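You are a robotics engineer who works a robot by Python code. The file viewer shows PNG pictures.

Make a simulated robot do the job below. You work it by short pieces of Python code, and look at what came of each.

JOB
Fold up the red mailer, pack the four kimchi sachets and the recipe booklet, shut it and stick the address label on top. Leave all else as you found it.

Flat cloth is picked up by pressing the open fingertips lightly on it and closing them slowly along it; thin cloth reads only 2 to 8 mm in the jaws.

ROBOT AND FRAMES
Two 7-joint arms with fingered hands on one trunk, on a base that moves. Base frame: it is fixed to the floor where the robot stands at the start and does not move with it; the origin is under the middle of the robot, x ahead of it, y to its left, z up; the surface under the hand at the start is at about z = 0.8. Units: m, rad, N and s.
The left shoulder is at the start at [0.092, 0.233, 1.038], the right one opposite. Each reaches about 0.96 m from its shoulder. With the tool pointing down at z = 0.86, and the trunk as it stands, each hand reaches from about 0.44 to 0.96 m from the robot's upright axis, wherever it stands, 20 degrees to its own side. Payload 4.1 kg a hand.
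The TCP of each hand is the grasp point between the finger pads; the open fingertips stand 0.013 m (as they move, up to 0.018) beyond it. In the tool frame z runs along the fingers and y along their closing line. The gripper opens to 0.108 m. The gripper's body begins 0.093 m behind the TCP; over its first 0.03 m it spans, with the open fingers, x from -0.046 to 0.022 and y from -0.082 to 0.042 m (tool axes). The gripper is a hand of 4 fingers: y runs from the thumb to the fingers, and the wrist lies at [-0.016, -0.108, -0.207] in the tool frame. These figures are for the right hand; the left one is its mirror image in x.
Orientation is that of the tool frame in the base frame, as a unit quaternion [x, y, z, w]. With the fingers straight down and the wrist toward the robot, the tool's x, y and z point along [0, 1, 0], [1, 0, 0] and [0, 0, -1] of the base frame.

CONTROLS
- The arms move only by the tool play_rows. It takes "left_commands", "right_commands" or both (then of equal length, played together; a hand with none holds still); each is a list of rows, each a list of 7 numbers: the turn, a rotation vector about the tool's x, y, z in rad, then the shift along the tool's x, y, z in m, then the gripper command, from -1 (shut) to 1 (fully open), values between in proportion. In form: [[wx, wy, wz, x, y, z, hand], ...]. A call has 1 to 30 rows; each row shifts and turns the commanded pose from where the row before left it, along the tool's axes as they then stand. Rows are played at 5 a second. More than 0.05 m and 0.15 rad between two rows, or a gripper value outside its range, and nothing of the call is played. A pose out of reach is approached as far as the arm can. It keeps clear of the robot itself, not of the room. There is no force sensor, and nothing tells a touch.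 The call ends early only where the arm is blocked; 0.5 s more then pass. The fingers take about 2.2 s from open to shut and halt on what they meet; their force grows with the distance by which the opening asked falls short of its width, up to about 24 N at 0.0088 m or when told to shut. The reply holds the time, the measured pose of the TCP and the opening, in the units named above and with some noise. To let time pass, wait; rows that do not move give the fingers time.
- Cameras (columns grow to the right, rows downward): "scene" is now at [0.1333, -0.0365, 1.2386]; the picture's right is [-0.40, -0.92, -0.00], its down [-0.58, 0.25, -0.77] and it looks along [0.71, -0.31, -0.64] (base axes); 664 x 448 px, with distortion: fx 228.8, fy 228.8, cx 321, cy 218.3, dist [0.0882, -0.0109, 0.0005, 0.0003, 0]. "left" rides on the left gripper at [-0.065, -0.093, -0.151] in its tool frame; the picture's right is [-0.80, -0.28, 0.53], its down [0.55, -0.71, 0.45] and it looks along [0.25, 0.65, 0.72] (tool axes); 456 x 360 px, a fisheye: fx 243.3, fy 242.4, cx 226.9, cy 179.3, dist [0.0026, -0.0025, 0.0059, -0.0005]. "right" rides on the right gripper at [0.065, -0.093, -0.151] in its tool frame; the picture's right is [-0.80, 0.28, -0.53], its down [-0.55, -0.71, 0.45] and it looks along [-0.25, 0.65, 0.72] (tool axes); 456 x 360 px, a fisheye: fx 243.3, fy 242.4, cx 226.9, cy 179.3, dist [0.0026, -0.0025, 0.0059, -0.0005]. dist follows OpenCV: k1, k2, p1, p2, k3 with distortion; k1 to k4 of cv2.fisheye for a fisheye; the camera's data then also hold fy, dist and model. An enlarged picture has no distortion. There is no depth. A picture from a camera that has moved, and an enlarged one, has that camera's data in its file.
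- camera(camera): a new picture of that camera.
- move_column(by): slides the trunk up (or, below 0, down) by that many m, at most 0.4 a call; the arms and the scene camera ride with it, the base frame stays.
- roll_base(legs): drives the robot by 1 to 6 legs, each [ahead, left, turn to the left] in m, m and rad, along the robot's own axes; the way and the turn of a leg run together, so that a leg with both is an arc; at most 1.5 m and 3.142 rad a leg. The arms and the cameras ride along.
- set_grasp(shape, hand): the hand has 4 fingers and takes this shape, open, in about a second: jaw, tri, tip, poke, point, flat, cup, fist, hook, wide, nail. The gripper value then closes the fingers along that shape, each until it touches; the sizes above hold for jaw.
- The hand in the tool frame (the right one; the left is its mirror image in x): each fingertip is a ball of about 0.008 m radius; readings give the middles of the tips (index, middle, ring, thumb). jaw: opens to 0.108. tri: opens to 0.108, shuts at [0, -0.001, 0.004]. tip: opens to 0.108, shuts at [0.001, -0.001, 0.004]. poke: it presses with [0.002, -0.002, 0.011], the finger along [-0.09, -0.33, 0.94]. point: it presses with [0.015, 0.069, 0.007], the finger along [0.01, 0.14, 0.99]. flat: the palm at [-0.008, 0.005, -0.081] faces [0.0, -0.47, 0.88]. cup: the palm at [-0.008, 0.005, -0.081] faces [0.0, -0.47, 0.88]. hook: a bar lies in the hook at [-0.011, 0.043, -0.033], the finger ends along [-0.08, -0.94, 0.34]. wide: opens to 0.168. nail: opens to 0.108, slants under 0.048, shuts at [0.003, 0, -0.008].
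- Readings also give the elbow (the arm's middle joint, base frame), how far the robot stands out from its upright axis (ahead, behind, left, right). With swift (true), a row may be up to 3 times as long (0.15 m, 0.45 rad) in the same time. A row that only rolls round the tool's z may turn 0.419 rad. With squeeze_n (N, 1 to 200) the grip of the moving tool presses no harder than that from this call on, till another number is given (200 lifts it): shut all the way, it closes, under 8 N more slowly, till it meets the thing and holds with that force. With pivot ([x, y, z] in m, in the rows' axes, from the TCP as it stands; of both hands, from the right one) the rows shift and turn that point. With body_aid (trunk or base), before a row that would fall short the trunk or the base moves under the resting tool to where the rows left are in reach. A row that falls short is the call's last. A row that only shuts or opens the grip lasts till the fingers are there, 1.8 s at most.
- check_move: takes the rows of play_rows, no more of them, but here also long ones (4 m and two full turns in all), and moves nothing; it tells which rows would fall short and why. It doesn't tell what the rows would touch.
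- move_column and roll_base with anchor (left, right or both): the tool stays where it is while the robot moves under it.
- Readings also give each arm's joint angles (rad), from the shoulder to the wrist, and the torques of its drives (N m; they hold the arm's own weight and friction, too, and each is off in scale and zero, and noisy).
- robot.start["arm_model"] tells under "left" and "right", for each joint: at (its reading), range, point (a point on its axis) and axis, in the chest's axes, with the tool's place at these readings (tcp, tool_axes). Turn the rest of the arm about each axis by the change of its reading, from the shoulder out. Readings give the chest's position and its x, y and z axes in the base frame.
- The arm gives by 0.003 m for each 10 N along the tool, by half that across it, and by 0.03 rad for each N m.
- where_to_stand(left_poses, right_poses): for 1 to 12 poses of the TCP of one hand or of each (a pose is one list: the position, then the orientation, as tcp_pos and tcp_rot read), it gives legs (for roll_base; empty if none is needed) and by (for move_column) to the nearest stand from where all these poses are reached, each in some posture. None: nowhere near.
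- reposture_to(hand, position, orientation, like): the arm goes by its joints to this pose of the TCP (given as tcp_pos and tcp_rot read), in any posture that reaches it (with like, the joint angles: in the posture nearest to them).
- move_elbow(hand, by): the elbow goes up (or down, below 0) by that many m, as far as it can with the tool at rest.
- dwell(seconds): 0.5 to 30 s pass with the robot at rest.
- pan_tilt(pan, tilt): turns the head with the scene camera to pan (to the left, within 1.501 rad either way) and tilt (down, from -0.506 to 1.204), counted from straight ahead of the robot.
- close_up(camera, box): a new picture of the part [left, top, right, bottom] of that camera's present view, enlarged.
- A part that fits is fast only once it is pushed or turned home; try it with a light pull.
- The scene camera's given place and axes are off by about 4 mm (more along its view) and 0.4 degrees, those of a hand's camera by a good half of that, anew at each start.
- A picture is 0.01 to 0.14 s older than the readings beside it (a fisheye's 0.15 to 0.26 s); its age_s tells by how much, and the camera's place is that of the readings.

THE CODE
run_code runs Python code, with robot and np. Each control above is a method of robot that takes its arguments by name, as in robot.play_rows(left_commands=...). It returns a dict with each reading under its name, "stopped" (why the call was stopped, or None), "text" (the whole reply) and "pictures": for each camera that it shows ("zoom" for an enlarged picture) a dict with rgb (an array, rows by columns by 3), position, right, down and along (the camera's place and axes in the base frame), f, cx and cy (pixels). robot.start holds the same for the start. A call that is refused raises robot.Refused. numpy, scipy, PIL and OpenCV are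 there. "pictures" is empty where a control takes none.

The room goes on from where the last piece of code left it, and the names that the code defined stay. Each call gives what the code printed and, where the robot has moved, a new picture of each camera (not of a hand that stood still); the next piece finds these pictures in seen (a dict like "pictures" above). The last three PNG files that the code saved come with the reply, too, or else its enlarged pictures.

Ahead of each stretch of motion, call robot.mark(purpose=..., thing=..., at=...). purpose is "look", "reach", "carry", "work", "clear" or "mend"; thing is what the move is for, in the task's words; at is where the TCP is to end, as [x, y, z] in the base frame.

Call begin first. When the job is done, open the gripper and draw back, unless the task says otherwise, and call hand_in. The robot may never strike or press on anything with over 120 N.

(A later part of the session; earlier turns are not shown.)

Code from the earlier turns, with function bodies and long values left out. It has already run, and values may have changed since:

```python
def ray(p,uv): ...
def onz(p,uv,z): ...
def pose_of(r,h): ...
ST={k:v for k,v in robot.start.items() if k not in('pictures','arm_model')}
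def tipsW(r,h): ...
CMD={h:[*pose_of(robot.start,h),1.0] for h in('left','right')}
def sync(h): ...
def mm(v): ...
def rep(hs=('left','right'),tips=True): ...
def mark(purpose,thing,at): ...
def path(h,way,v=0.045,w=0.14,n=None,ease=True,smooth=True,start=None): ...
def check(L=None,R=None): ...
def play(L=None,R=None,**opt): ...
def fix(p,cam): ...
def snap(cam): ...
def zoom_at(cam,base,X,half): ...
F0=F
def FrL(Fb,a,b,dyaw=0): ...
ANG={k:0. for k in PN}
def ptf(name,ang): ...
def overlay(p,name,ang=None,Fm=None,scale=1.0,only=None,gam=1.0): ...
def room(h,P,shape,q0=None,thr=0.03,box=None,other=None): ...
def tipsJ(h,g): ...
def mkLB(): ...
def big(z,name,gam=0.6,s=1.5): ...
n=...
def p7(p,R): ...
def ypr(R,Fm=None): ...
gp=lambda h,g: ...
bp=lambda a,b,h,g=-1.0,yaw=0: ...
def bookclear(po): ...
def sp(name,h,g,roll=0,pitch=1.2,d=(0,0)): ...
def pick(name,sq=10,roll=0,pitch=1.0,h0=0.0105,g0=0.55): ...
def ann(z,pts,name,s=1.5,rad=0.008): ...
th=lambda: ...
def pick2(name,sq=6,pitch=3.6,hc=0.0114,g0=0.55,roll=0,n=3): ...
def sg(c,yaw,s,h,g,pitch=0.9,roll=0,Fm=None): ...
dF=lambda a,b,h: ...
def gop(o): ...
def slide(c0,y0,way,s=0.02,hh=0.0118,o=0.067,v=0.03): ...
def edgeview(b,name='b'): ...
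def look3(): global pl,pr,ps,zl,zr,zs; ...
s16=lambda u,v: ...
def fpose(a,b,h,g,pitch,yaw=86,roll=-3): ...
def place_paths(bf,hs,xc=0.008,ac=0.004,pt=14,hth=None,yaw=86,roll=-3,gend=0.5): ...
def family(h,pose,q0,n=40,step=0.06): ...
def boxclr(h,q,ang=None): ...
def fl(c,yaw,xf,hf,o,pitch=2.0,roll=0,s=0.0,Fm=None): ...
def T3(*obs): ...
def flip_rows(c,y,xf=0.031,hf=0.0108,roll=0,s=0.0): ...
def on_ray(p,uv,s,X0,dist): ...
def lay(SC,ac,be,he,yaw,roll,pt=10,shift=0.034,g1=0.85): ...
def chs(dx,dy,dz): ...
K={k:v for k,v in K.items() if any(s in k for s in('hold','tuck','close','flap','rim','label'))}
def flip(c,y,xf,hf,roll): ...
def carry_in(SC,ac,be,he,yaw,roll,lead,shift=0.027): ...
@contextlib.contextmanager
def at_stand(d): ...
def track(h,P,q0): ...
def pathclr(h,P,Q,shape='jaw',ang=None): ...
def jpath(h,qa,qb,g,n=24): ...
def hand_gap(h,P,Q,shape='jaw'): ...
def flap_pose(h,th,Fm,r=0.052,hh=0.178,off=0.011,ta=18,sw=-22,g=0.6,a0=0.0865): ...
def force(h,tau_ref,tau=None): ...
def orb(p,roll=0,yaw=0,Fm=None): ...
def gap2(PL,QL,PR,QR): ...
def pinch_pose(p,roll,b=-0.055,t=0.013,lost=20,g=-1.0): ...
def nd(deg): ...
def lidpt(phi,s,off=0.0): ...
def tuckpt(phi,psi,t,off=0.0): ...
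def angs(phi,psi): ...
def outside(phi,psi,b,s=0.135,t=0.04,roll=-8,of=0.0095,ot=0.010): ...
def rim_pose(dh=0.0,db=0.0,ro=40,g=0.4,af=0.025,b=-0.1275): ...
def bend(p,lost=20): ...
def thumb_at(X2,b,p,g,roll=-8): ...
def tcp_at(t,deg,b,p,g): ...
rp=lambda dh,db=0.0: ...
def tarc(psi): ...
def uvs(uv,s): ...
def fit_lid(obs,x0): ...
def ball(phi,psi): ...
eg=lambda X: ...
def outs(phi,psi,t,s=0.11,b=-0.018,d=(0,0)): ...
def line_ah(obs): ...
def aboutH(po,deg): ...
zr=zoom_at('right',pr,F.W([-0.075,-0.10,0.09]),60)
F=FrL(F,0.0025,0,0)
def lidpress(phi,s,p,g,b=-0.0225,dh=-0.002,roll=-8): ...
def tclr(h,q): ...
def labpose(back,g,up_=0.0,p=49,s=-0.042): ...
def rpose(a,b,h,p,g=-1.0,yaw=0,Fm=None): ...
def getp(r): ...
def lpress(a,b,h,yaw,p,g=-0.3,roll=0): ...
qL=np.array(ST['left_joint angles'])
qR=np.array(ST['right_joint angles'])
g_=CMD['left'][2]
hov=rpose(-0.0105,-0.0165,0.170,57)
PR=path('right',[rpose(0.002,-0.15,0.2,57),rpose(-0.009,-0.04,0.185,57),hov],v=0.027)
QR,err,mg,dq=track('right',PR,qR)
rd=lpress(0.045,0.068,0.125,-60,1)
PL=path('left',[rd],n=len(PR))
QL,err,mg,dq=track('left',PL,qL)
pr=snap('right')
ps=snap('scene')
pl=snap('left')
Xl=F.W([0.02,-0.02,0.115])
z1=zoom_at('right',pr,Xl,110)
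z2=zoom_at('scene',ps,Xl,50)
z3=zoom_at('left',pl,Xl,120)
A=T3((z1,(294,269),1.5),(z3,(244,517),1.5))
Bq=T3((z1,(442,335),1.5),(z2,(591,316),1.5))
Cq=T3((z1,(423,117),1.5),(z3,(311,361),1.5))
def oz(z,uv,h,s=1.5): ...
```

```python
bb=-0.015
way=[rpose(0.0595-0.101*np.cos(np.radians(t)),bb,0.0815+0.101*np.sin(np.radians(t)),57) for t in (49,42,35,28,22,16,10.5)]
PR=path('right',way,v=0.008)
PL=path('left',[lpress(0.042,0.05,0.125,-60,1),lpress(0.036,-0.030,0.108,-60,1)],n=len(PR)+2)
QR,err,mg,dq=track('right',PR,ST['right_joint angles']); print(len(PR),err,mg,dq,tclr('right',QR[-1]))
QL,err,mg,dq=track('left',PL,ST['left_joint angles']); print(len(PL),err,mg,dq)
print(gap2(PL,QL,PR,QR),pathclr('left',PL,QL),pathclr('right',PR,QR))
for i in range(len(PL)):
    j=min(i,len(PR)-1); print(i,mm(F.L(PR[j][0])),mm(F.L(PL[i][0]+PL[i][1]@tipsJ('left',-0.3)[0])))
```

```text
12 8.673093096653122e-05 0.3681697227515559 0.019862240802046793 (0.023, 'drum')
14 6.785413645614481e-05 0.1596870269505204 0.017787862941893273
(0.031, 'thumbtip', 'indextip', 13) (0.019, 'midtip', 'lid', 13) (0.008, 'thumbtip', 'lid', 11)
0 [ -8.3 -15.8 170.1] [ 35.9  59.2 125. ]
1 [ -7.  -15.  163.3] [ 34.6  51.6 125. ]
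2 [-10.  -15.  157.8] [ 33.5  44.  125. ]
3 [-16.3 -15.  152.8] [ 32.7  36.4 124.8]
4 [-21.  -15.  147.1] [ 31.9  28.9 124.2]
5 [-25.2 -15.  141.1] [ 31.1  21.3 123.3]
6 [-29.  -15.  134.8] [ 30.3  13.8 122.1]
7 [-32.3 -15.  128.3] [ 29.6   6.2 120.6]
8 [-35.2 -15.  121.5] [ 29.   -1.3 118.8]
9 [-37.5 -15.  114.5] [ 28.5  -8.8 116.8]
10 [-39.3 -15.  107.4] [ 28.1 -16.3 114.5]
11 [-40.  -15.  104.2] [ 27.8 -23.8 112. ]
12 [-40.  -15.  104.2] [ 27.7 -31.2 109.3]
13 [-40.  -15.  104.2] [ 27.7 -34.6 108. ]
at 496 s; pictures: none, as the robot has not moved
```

```python
PL=path('left',[lpress(0.042,0.05,0.125,-60,1),lpress(0.036,-0.030,0.108,-60,1)],n=len(PR))
PL=[tuple(CMD['left'])]*3+PL
mark('carry','address label',PR[-1][0])
r=play(L=PL,R=PR)
rep()
pr=snap('right'); ps=snap('scene'); pl=snap('left')
Xl=F.W([0.0,-0.02,0.085])
z1=zoom_at('right',pr,Xl,90); big(z1,'a',0.7,1.5)
z2=zoom_at('scene',ps,Xl,45); big(z2,'b',0.7,1.5)
z3=zoom_at('left',pl,Xl,110); big(z3,'c',0.7,1.5)
```

```text
left tcp [ 21.8  -6.3 112.4] meas-cmd [-0.4  0.7  0.9] rot err [-0.003  0.     0.005] open 0.0376 jaw
   tips tool [[-9.2, 27.4, 3.8], [10.3, 25.6, 3.6], [27.0, 27.3, 0.9], [2.1, -27.4, 2.8]] 
   tips F [[27.4, -34.8, 109.2], [43.5, -23.5, 109.3], [58.8, -16.7, 112.1], [10.1, 18.4, 109.0]]
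   q [ 1.68  0.76 -2.29  1.66  0.43  0.14  1.23] tau [22.9, 4.79, 5.96, -1.29, -0.06, 0.29, 0.12] elbow [-0.23  0.26  0.54]
right tcp [-40.1 -13.4 104.1] meas-cmd [-0.1  1.6 -0.1] rot err [-0.008 -0.005 -0.005] open 0.0000 jaw
   tips tool [[9.0, 1.7, 3.7], [-11.0, 2.1, 3.8], [-26.6, -0.5, -0.2], [0.4, -9.1, 1.7]] 
   tips F [[-36.0, -4.4, 103.5], [-35.7, -24.4, 103.9], [-40.5, -40.0, 104.0], [-43.5, -13.1, 95.5]]
   q [ 0.62  0.13 -1.42  1.43 -1.01 -1.65  1.75] tau [14.91, -3.4, 6.75, 7.51, -0.49, -0.19, 0.0] elbow [-0.27 -0.36  0.15]
t 499.5
at 500 s; pictures: scene, right, left, a.png, b.png, c.png
```

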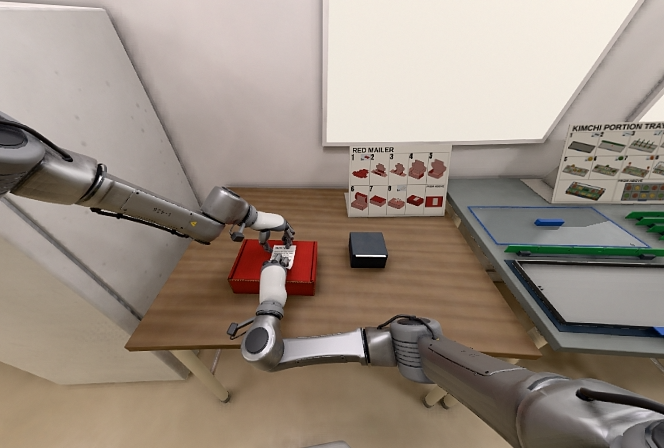

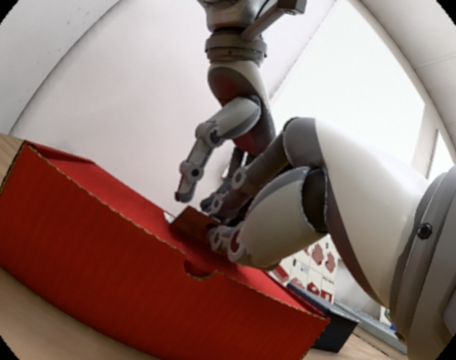

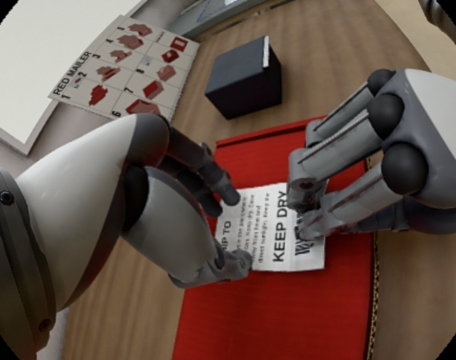

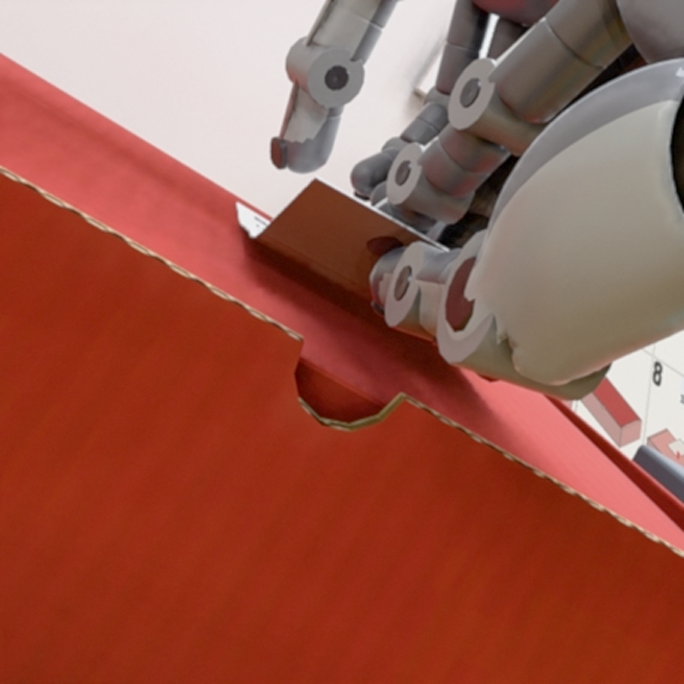

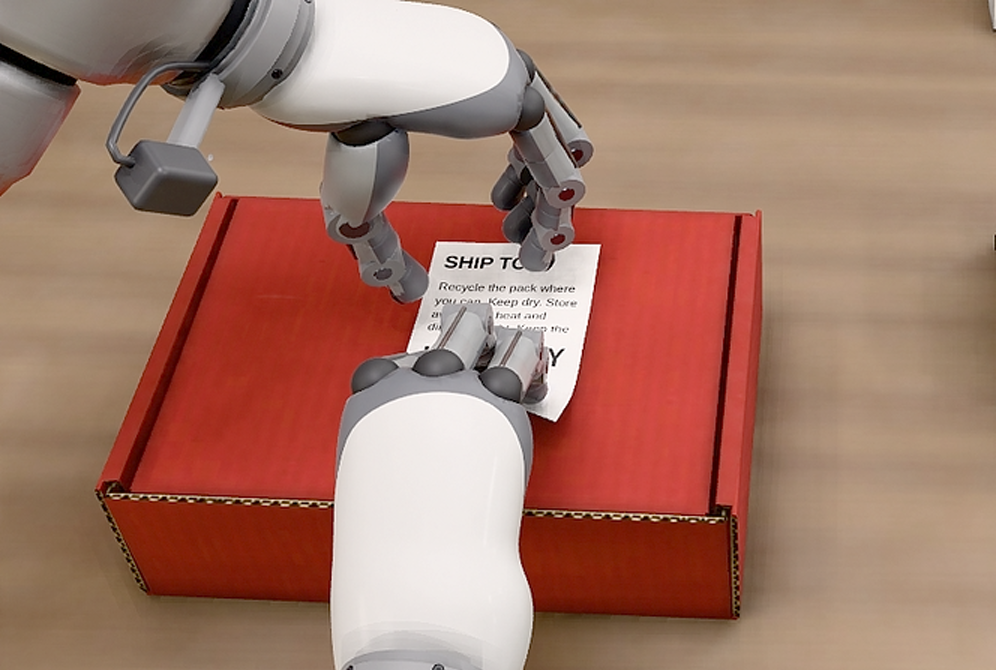

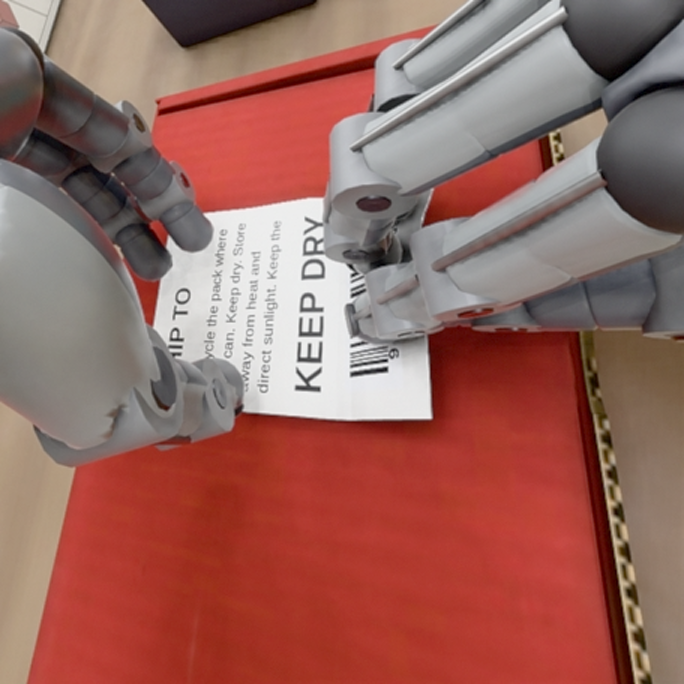

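```python
print('far corners',oz(z2,(437,241),0.081),oz(z2,(601,244),0.081))
tauL=np.array(ST['left_joint torques'])
pp=lpress(0.040,-0.040,0.0855,-60,0.5)
PL=path('left',[lpress(0.040,-0.040,0.095,-60,0.5),pp],v=0.006)
mark('work','address label',pp[0])
r=play(L=PL)
rep(('left',)); print(force('left',tauL))
pr=snap('right'); ps=snap('scene'); pl=snap('left')
z1=zoom_at('right',pr,Xl,70); big(z1,'a',0.7,1.5)
z2=zoom_at('scene',ps,Xl,45); big(z2,'b',0.7,1.5)
z3=zoom_at('left',pl,Xl,110); big(z3,'c',0.7,1.5)
```

```text
far corners [59.9 19.5 81. ] [ 61.6 -56.4  81. ]
left tcp [ 26.3 -16.5  93.4] meas-cmd [0.1 0.6 4.1] rot err [-0.     0.004  0.003] open 0.0387 jaw
   tips tool [[-9.2, 27.4, 3.8], [10.3, 25.6, 3.6], [27.0, 27.3, 0.9], [1.6, -28.1, 3.4]] 
   tips F [[31.9, -44.8, 89.8], [48.0, -33.6, 90.1], [63.3, -26.7, 92.9], [13.7, 8.7, 89.8]]
   q [ 1.65  0.71 -2.28  1.61  0.44  0.13  1.22] tau [19.76, 2.79, 3.42, -0.46, 0.07, -0.2, 0.07] elbow [-0.22  0.24  0.53]
t 501.2
[ 0.5 -1.  -7. ]
at 501 s; pictures: scene, left, a.png, b.png, c.png
```

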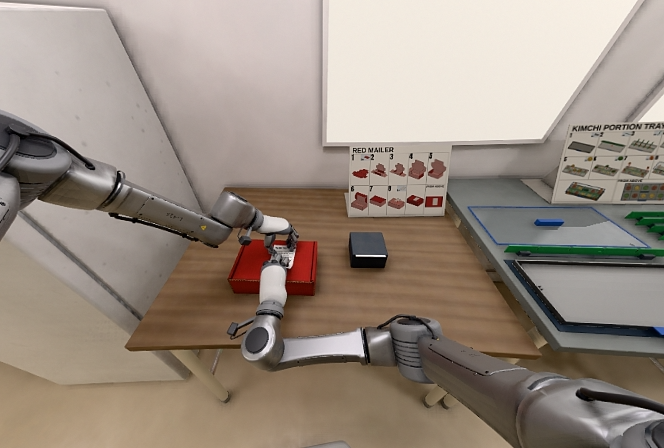

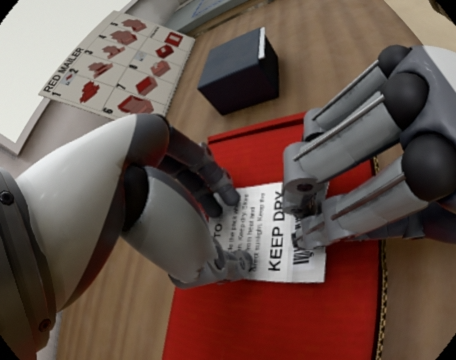

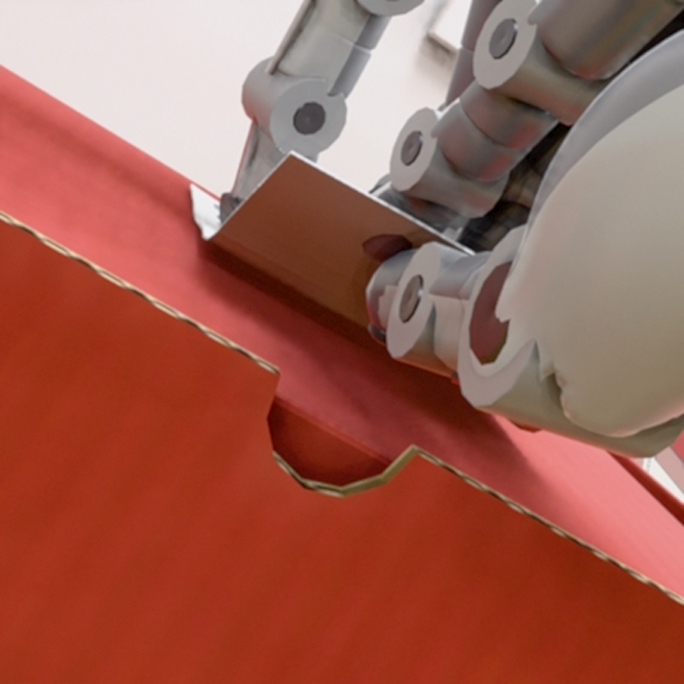

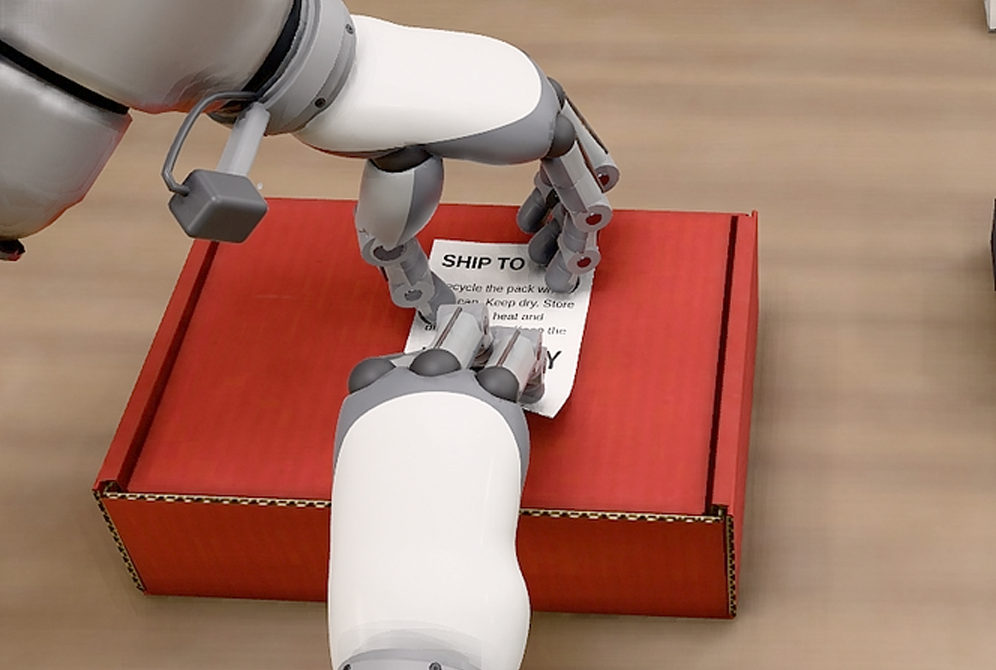

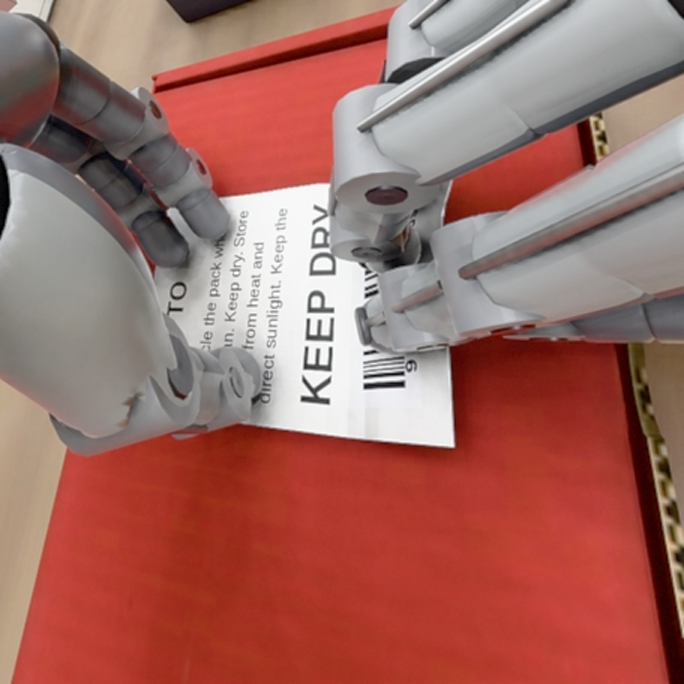

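```python
p0,R0,_=CMD['right']
up=lambda da,dh,db=0: p0+F.R@np.array([da,db,dh])
PR=[(up(0,0.002),R0,-0.88),(up(-0.001,0.0055),R0,-0.75),(up(-0.004,0.0065),R0,-0.75),(up(-0.010,0.007),R0,-0.75),(up(-0.019,0.0075),R0,-0.75),(up(-0.031,0.010),R0,-0.75)]
end=rpose(-0.14,-0.20,0.19,45,g=0.6)
PR+=path('right',[(up(-0.055,0.022,-0.005),R0,-0.6),rpose(-0.125,-0.08,0.155,52,g=0.0),end],v=0.028,start=PR[-1])
pp=lpress(0.040,-0.040,0.084,-60,0.5)
PL=[pp]*len(PR)
QR,err,mg,dq=track('right',PR,ST['right_joint angles']); print(len(PR),np.round(QR[-1],2),err,mg,dq,min(tclr('right',q) for q in QR),pathclr('right',PR,QR))
room('right',PR,'jaw'); c=check(R=PR)
mark('clear','address label',end[0])
r=play(L=PL,R=PR)
rep(); print(force('left',tauL))
pr=snap('right'); ps=snap('scene'); pl=snap('left')
z1=zoom_at('right',pr,Xl,50); 
if z1 is not None: big(z1,'a',0.7,1.5)
z2=zoom_at('scene',ps,Xl,35); big(z2,'b',0.7,1.5)
z3=zoom_at('left',pl,Xl,110); big(z3,'c',0.7,1.5)
```

```text
16 [ 0.44  0.51 -1.39  2.31 -0.97 -1.86  1.36] 0.00011185177325025442 0.1407835576070764 0.11347710663515898 (0.025, 'drum') (0.007, 'thumbtip', 'lid', 0)
right rows 16 ik err 0.0001 q [ 0.44  0.51 -1.39  2.31 -0.97 -1.86  1.36] {'table': (0.025, 'drum', 0)}
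check: every row is in reach
right fingertips at the last pose, as now bent (base frame): [[0.432, -0.29, 0.992], [0.429, -0.309, 0.993], [0.421, -0.326, 0.994], [0.421, -0.297, 0.985]]
left tcp [ 25.5 -19.7  92.9] meas-cmd [-0.7 -2.6  5.1] rot err [0.002 0.001 0.003] open 0.0396 jaw
   tips tool [[-9.2, 25.9, 4.5], [9.9, 27.7, 4.2], [27.0, 27.3, 0.9], [1.7, -27.4, 2.9]] 
   tips F [[30.4, -46.8, 88.6], [47.9, -38.8, 88.9], [62.5, -30.0, 92.2], [13.3, 4.9, 89.8]]
   q [ 1.65  0.7  -2.29  1.6   0.44  0.13  1.23] tau [18.91, 5.27, 2.71, -1.37, -0.09, -0.72, -0.24] elbow [-0.22  0.24  0.53]
right tcp [-138.8 -199.6  193.7] meas-cmd [ 0.5  0.4 -0.5] rot err [-0.007 -0.005  0.003] open 0.0923 jaw
   tips tool [[9.1, 51.2, 4.1], [-9.3, 50.5, 4.1], [-28.1, 51.2, -0.4], [-7.1, -54.9, 3.1]] 
   tips F [[-99.9, -190.7, 227.3], [-100.5, -209.1, 226.8], [-103.3, -227.9, 230.5], [-175.1, -206.5, 152.4]]
   q [ 0.28  0.44 -1.25  2.29 -1.06 -1.7   1.24] tau [9.42, -0.02, 4.96, 8.59, -1.04, 0.26, -0.05] elbow [-0.36 -0.51  0.12]
t 505.5
[ 0.2  2.7 -6.5]
at 506 s; pictures: scene, right, a.png, b.png, c.png
```

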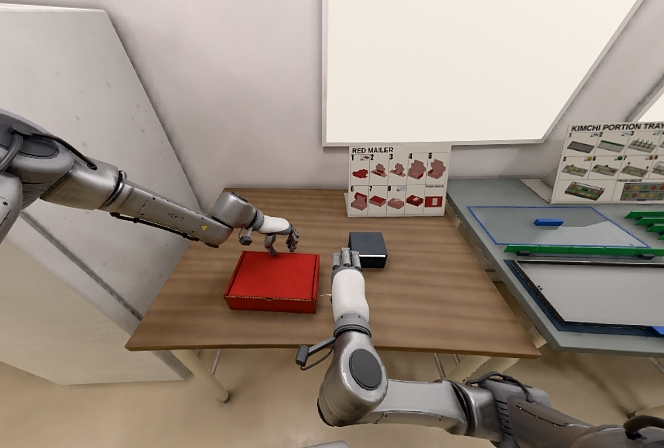

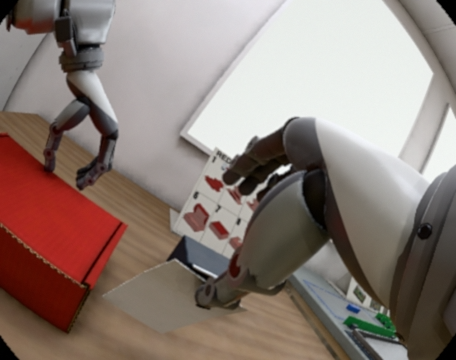

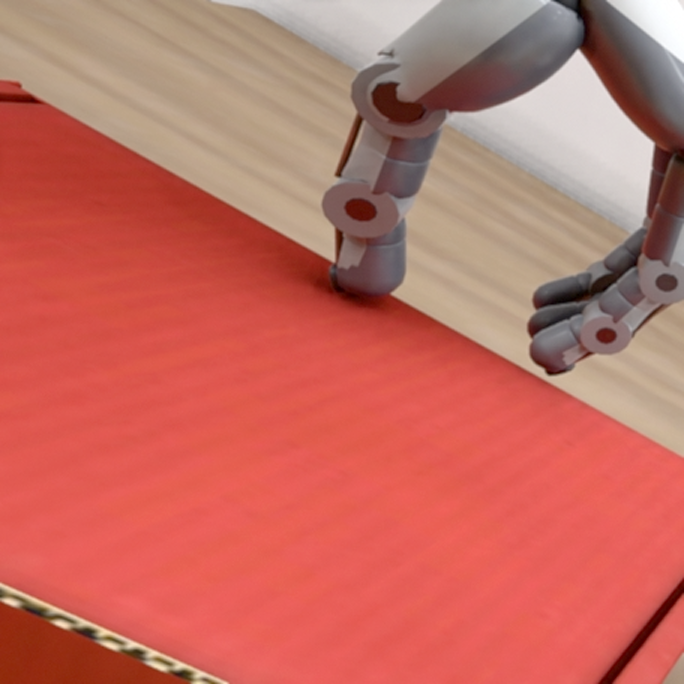

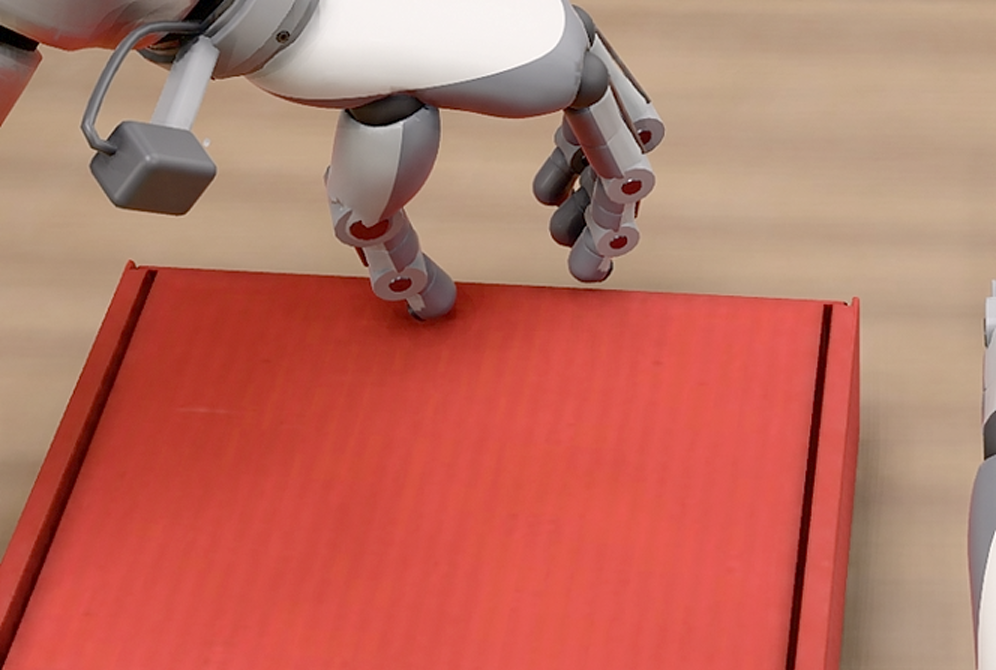

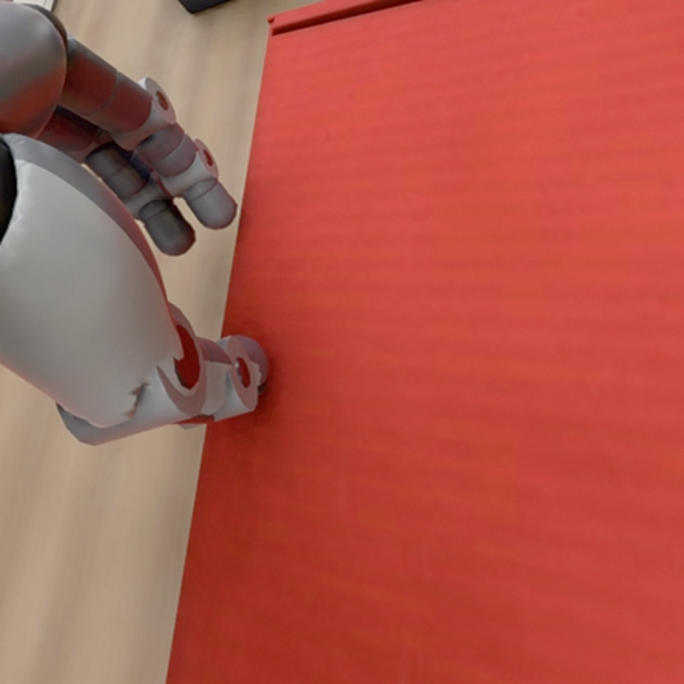

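```python
th=tipsW(ST,'right')[3]; print(mm(F.L(th)))
z1=zoom_at('right',pr,th+F.R@np.array([0.02,0,-0.02]),90); big(z1,'a',0.7,1.5)
z2=zoom_at('scene',ps,F.W([-0.1,-0.1,0.08]),65); big(z2,'b',0.7,1.5)
big(pl,'c',0.8,2)
z3=zoom_at('left',pl,th,60)
```

```text
[-175.1 -206.5  152.4]
at 506 s; pictures: a.png, b.png, c.png
```

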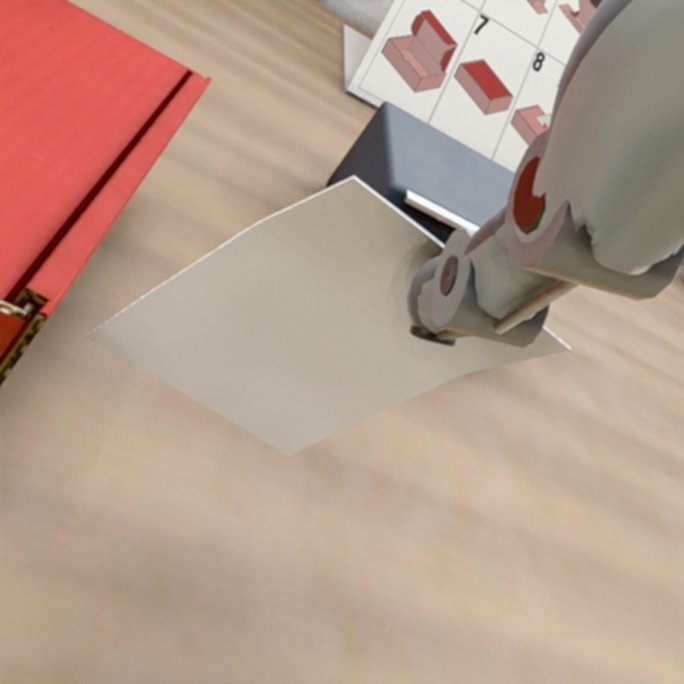

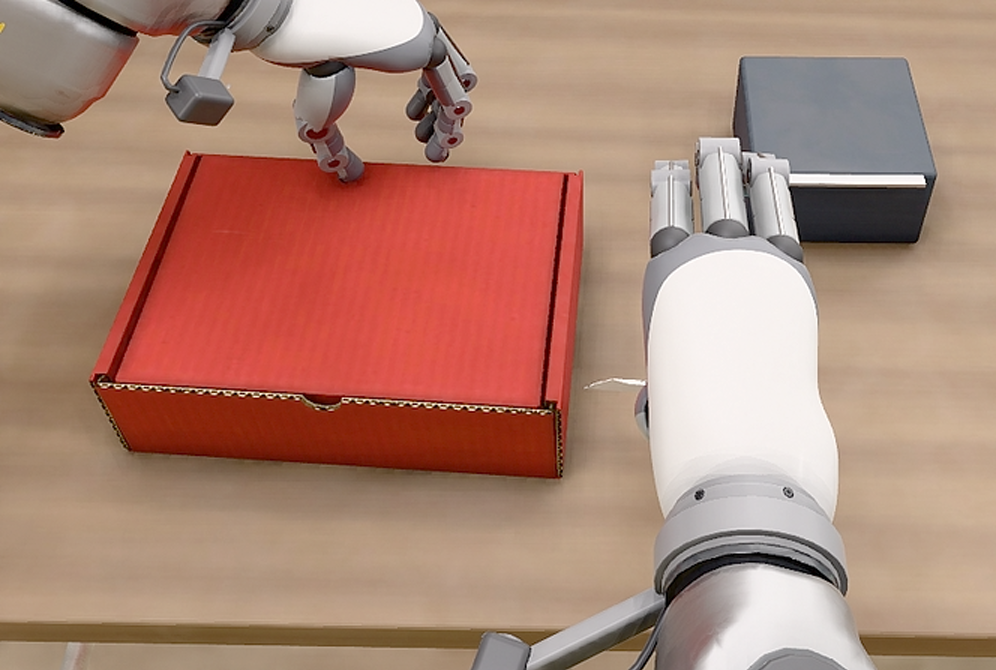

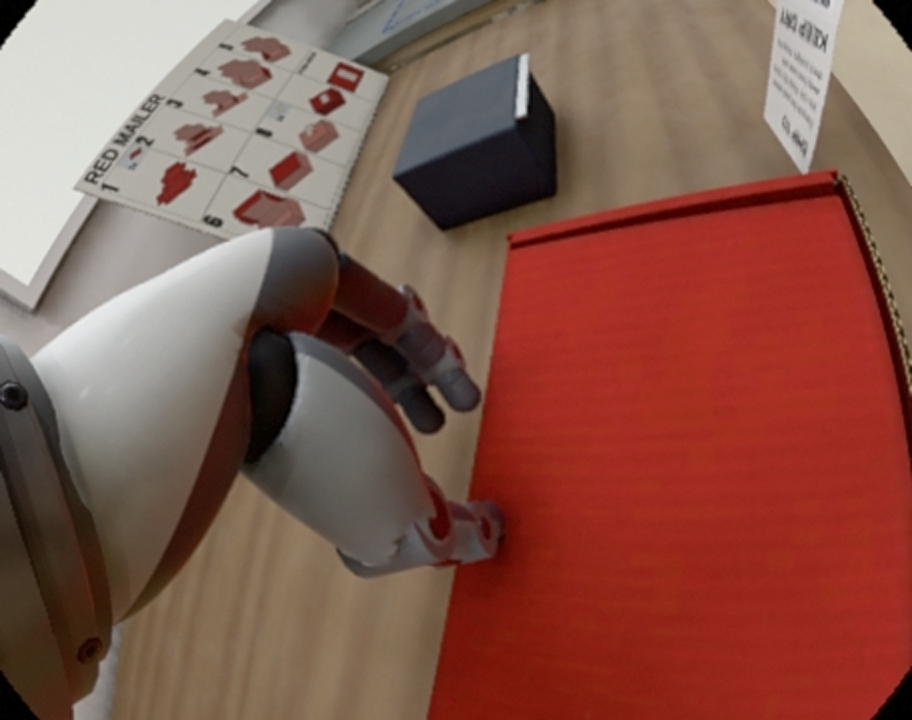

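```python
z4=zoom_at('right',pr,th,30); big(z4,'a',0.6,1.8)
z5=zoom_at('scene',ps,th+F.R@np.array([0.0,0.03,0]),16); big(z5,'b',0.6,1.5)
z6=fix(robot.close_up(camera='left',box=[350,0,450,100])['pictures']['zoom'],'left'); big(z6,'c',0.7,1.5)
print(ST['right_opening'],ST['right_fingertips'])
```

```text
0.0923 [[0.0091, 0.0512, 0.0041], [-0.0093, 0.0505, 0.0041], [-0.0281, 0.0512, -0.0004], [-0.0071, -0.0549, 0.0031]]
at 506 s; pictures: a.png, b.png, c.png
```

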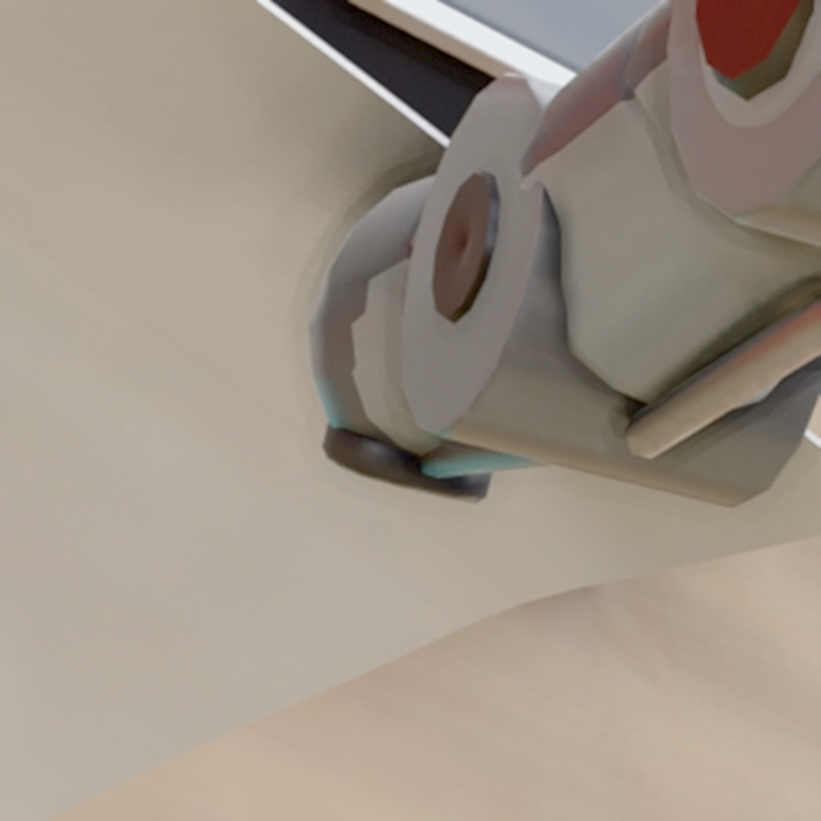

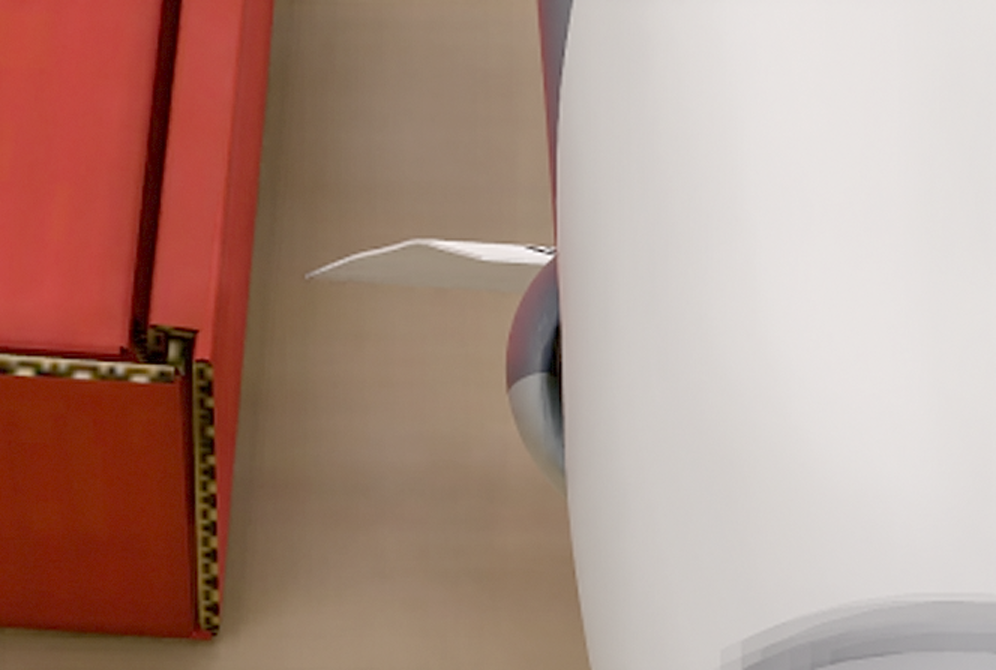

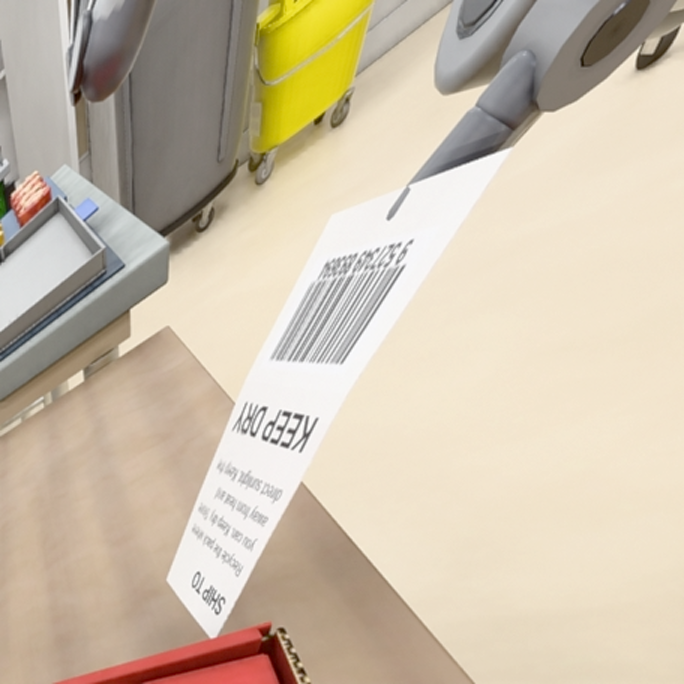

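```python
obs={'fl':[(z1,(88,335),1.5),(z6,(213,638),1.5),(z5,(305,277),1.5)],'fr':[(z1,(288,455),1.5),(z6,(166,578),1.5)],'nl':[(z1,(353,177),1.5),(z6,(513,148),1.5),(z5,(484,259),1.5)],'nr':[(z1,(571,348),1.5),(z6,(331,214),1.5)]}
pT,RT=pose_of(ST,'right'); LCn={}
for k,o in obs.items():
    X,e=T3(*o); LCn[k]=X; print(k,mm(F.L(X)),e,'tool',mm((X-pT)@RT),'rel thumb',mm((X-th)@RT))
u=LCn['nl']-LCn['nr']; print('near edge',np.linalg.norm(u),np.round(u/np.linalg.norm(u)@RT,2),np.round(u/np.linalg.norm(u)@F.R,2))
u=LCn['fl']-LCn['fr']; print('far edge',np.linalg.norm(u),np.round(u/np.linalg.norm(u)@RT,2))
print('box: back',oz(z2,(198,154),0.0805),oz(z2,(563,173),0.0805),'front wall ends',oz(z2,(90,380),0.08),oz(z2,(560,414),0.08),'bottom',oz(z2,(130,452),0.0),oz(z2,(561,478),0.0))
```

```text
fl [-123.7 -148.5   71.1] [0.0022, 0.002, 0.0038] tool [ 51.3 -76.9  96.5] rel thumb [ 58.4 -22.   93.4]
fr [-120.9 -221.8   54.4] [0.0002, 0.0002] tool [-21.9 -86.6 110.6] rel thumb [-14.8 -31.7 107.5]
nl [-172.6 -172.5  168.3] [0.0006, 0.0007, 0.0005] tool [ 26.9 -41.9  -6.4] rel thumb [34.  13.  -9.5]
nr [-167.2 -246.2  153.7] [0.0004, 0.0004] tool [-46.7 -48.3   8.1] rel thumb [-39.6   6.6   5. ]
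near edge 0.075329242162402 [ 0.98  0.08 -0.19] [-0.07  0.98  0.19]
far edge 0.07523472255452075 [ 0.97  0.13 -0.19]
box: back [ 30.8 110.4  80.5] [  25.7 -127.9   80.5] front wall ends [-131.9  122.4   80. ] [-140.2 -136.9   80. ] bottom [-131.7  120.8    0. ] [-135.9 -135.7    0. ]
at 506 s; pictures: none, as the robot has not moved
```

```python
Fold=F
F=FrL(Fold,-0.0555,-0.008,-1.3)
zs=zoom_at('scene',ps,F.W([0,0,0.05]),45)
overlay(zs,'a',ANG,F,1.5,only=['lid','front','rimL','rimR','sideR'])
zr=zoom_at('right',pr,F.W([-0.06,-0.06,0.06]),80)
overlay(zr,'b',ANG,F,1.5,only=['lid','front','rimL','rimR','sideR'])
# first hinge and the spot where the pad shows through
K=T3((z1,(243,232),1.5),(z5,(417,239),1.5)); print('kink',mm((K[0]-th)@RT),K[1],np.linalg.norm(K[0]-LCn['nl']))
n=np.cross(LCn['nl']-LCn['nr'],K[0]-LCn['nl']); n/=np.linalg.norm(n)
ex=(LCn['nl']-LCn['nr']); ex/=np.linalg.norm(ex); ez=np.cross(n,ex)
for uv in ((408,187),(390,218)):
    d=ray(z6,(uv[0]/1.5-0.5+0.5/1.5,uv[1]/1.5-0.5+0.5/1.5))[0]; o=z6['position']; X=o+d*((LCn['nl']-o)@n)/(d@n)
    print('sliver from near-left',mm([(X-LCn['nl'])@ex,(X-LCn['nl'])@ez]),'rel thumb',mm((X-th)@RT))
print('near seg dir tool',np.round(ez@RT,2),'normal',np.round(n@RT,2),'thumb centre off plane',mm((th-LCn['nl'])@n),'along',mm((th-LCn['nl'])@ez))
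print('box in F0',mm(F0.L(F.W([-0.083,0.13,0]))),mm(F0.L(F.W([-0.083,-0.13,0]))))
```

```text
Traceback (most recent call last):
  File "code316", line 4, in <module>
    overlay(zs,'a',ANG,F,1.5,only=['lid','front','rimL','rimR','sideR'])
    ~~~~~~~^^^^^^^^^^^^^^^^^^^^^^^^^^^^^^^^^^^^^^^^^^^^^^^^^^^^^^^^^^^^^
  File "code45", line 39, in overlay
    X=Fm.W(pp(k,d,ang)); ok=((X-p['position'])@p['along']>0.02); uv=(proj(p,X)+0.5)*scale-0.5
           ~~^^^^^^^^^
TypeError: 'tuple' object is not callable
at 506 s; pictures: 1931_zoom.png
```

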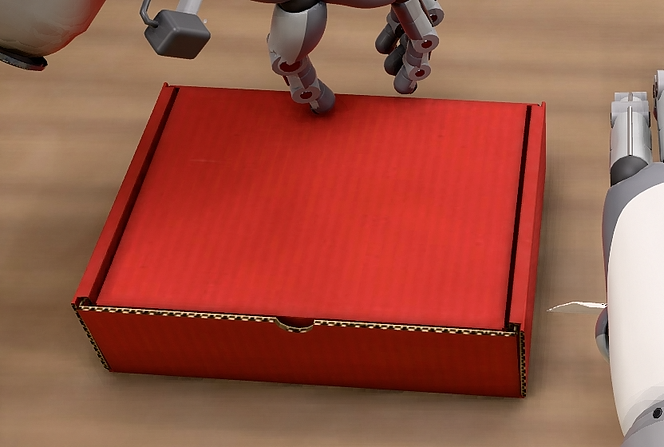

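```python
def pp(k,d,ang=None):
    Rk,t=ptf(k,ang if ang is not None else ANG); d=np.atleast_2d(np.array(d,float))
    if d.shape[1]==2: d=np.c_[d,np.zeros(len(d))]
    return d@Rk.T+t
overlay(zs,'a',ANG,F,1.5,only=['lid','front','rimL','rimR','sideR'])
zr=zoom_at('right',pr,F.W([-0.06,-0.06,0.06]),80)
overlay(zr,'b',ANG,F,1.5,only=['lid','front','rimL','rimR','sideR'])
Kk=T3((z1,(243,232),1.5),(z5,(417,239),1.5)); print('kink',mm((Kk[0]-th)@RT),Kk[1],np.linalg.norm(Kk[0]-LCn['nl']))
n_=np.cross(LCn['nl']-LCn['nr'],Kk[0]-LCn['nl']); n_/=np.linalg.norm(n_)
ex=(LCn['nl']-LCn['nr']); ex/=np.linalg.norm(ex); ez=np.cross(n_,ex)
for uv in ((408,187),(390,218)):
    d=ray(z6,(uv[0]/1.5-0.5+0.5/1.5,uv[1]/1.5-0.5+0.5/1.5))[0]; o=z6['position']; X=o+d*((LCn['nl']-o)@n_)/(d@n_)
    print('sliver from near-left',mm([(X-LCn['nl'])@ex,(X-LCn['nl'])@ez]),'rel thumb',mm((X-th)@RT))
print('near seg dir tool',np.round(ez@RT,2),'normal',np.round(n_@RT,2),'thumb centre off plane',mm((th-LCn['nl'])@n_),'along',mm((th-LCn['nl'])@ez))
print('box in F0',mm(F0.L(F.W([-0.083,0.13,0]))),mm(F0.L(F.W([-0.083,-0.13,0]))))
```

```text
kink [42.4  3.7 33.7] [0.0004, 0.0004] 0.04498691453834294
sliver from near-left [-34.3   0.6] rel thumb [ 0.6 10.  -2.3]
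sliver from near-left [-33.8   5.4] rel thumb [2.  9.  2.2]
near seg dir tool [ 0.21 -0.21  0.96] normal [ 0.04 -0.97 -0.22] thumb centre off plane 9.2 along 4.8
box in F0 [-213.5   58.2    0. ] [-223.7 -201.6    0. ]
at 506 s; pictures: a.png, b.png
```

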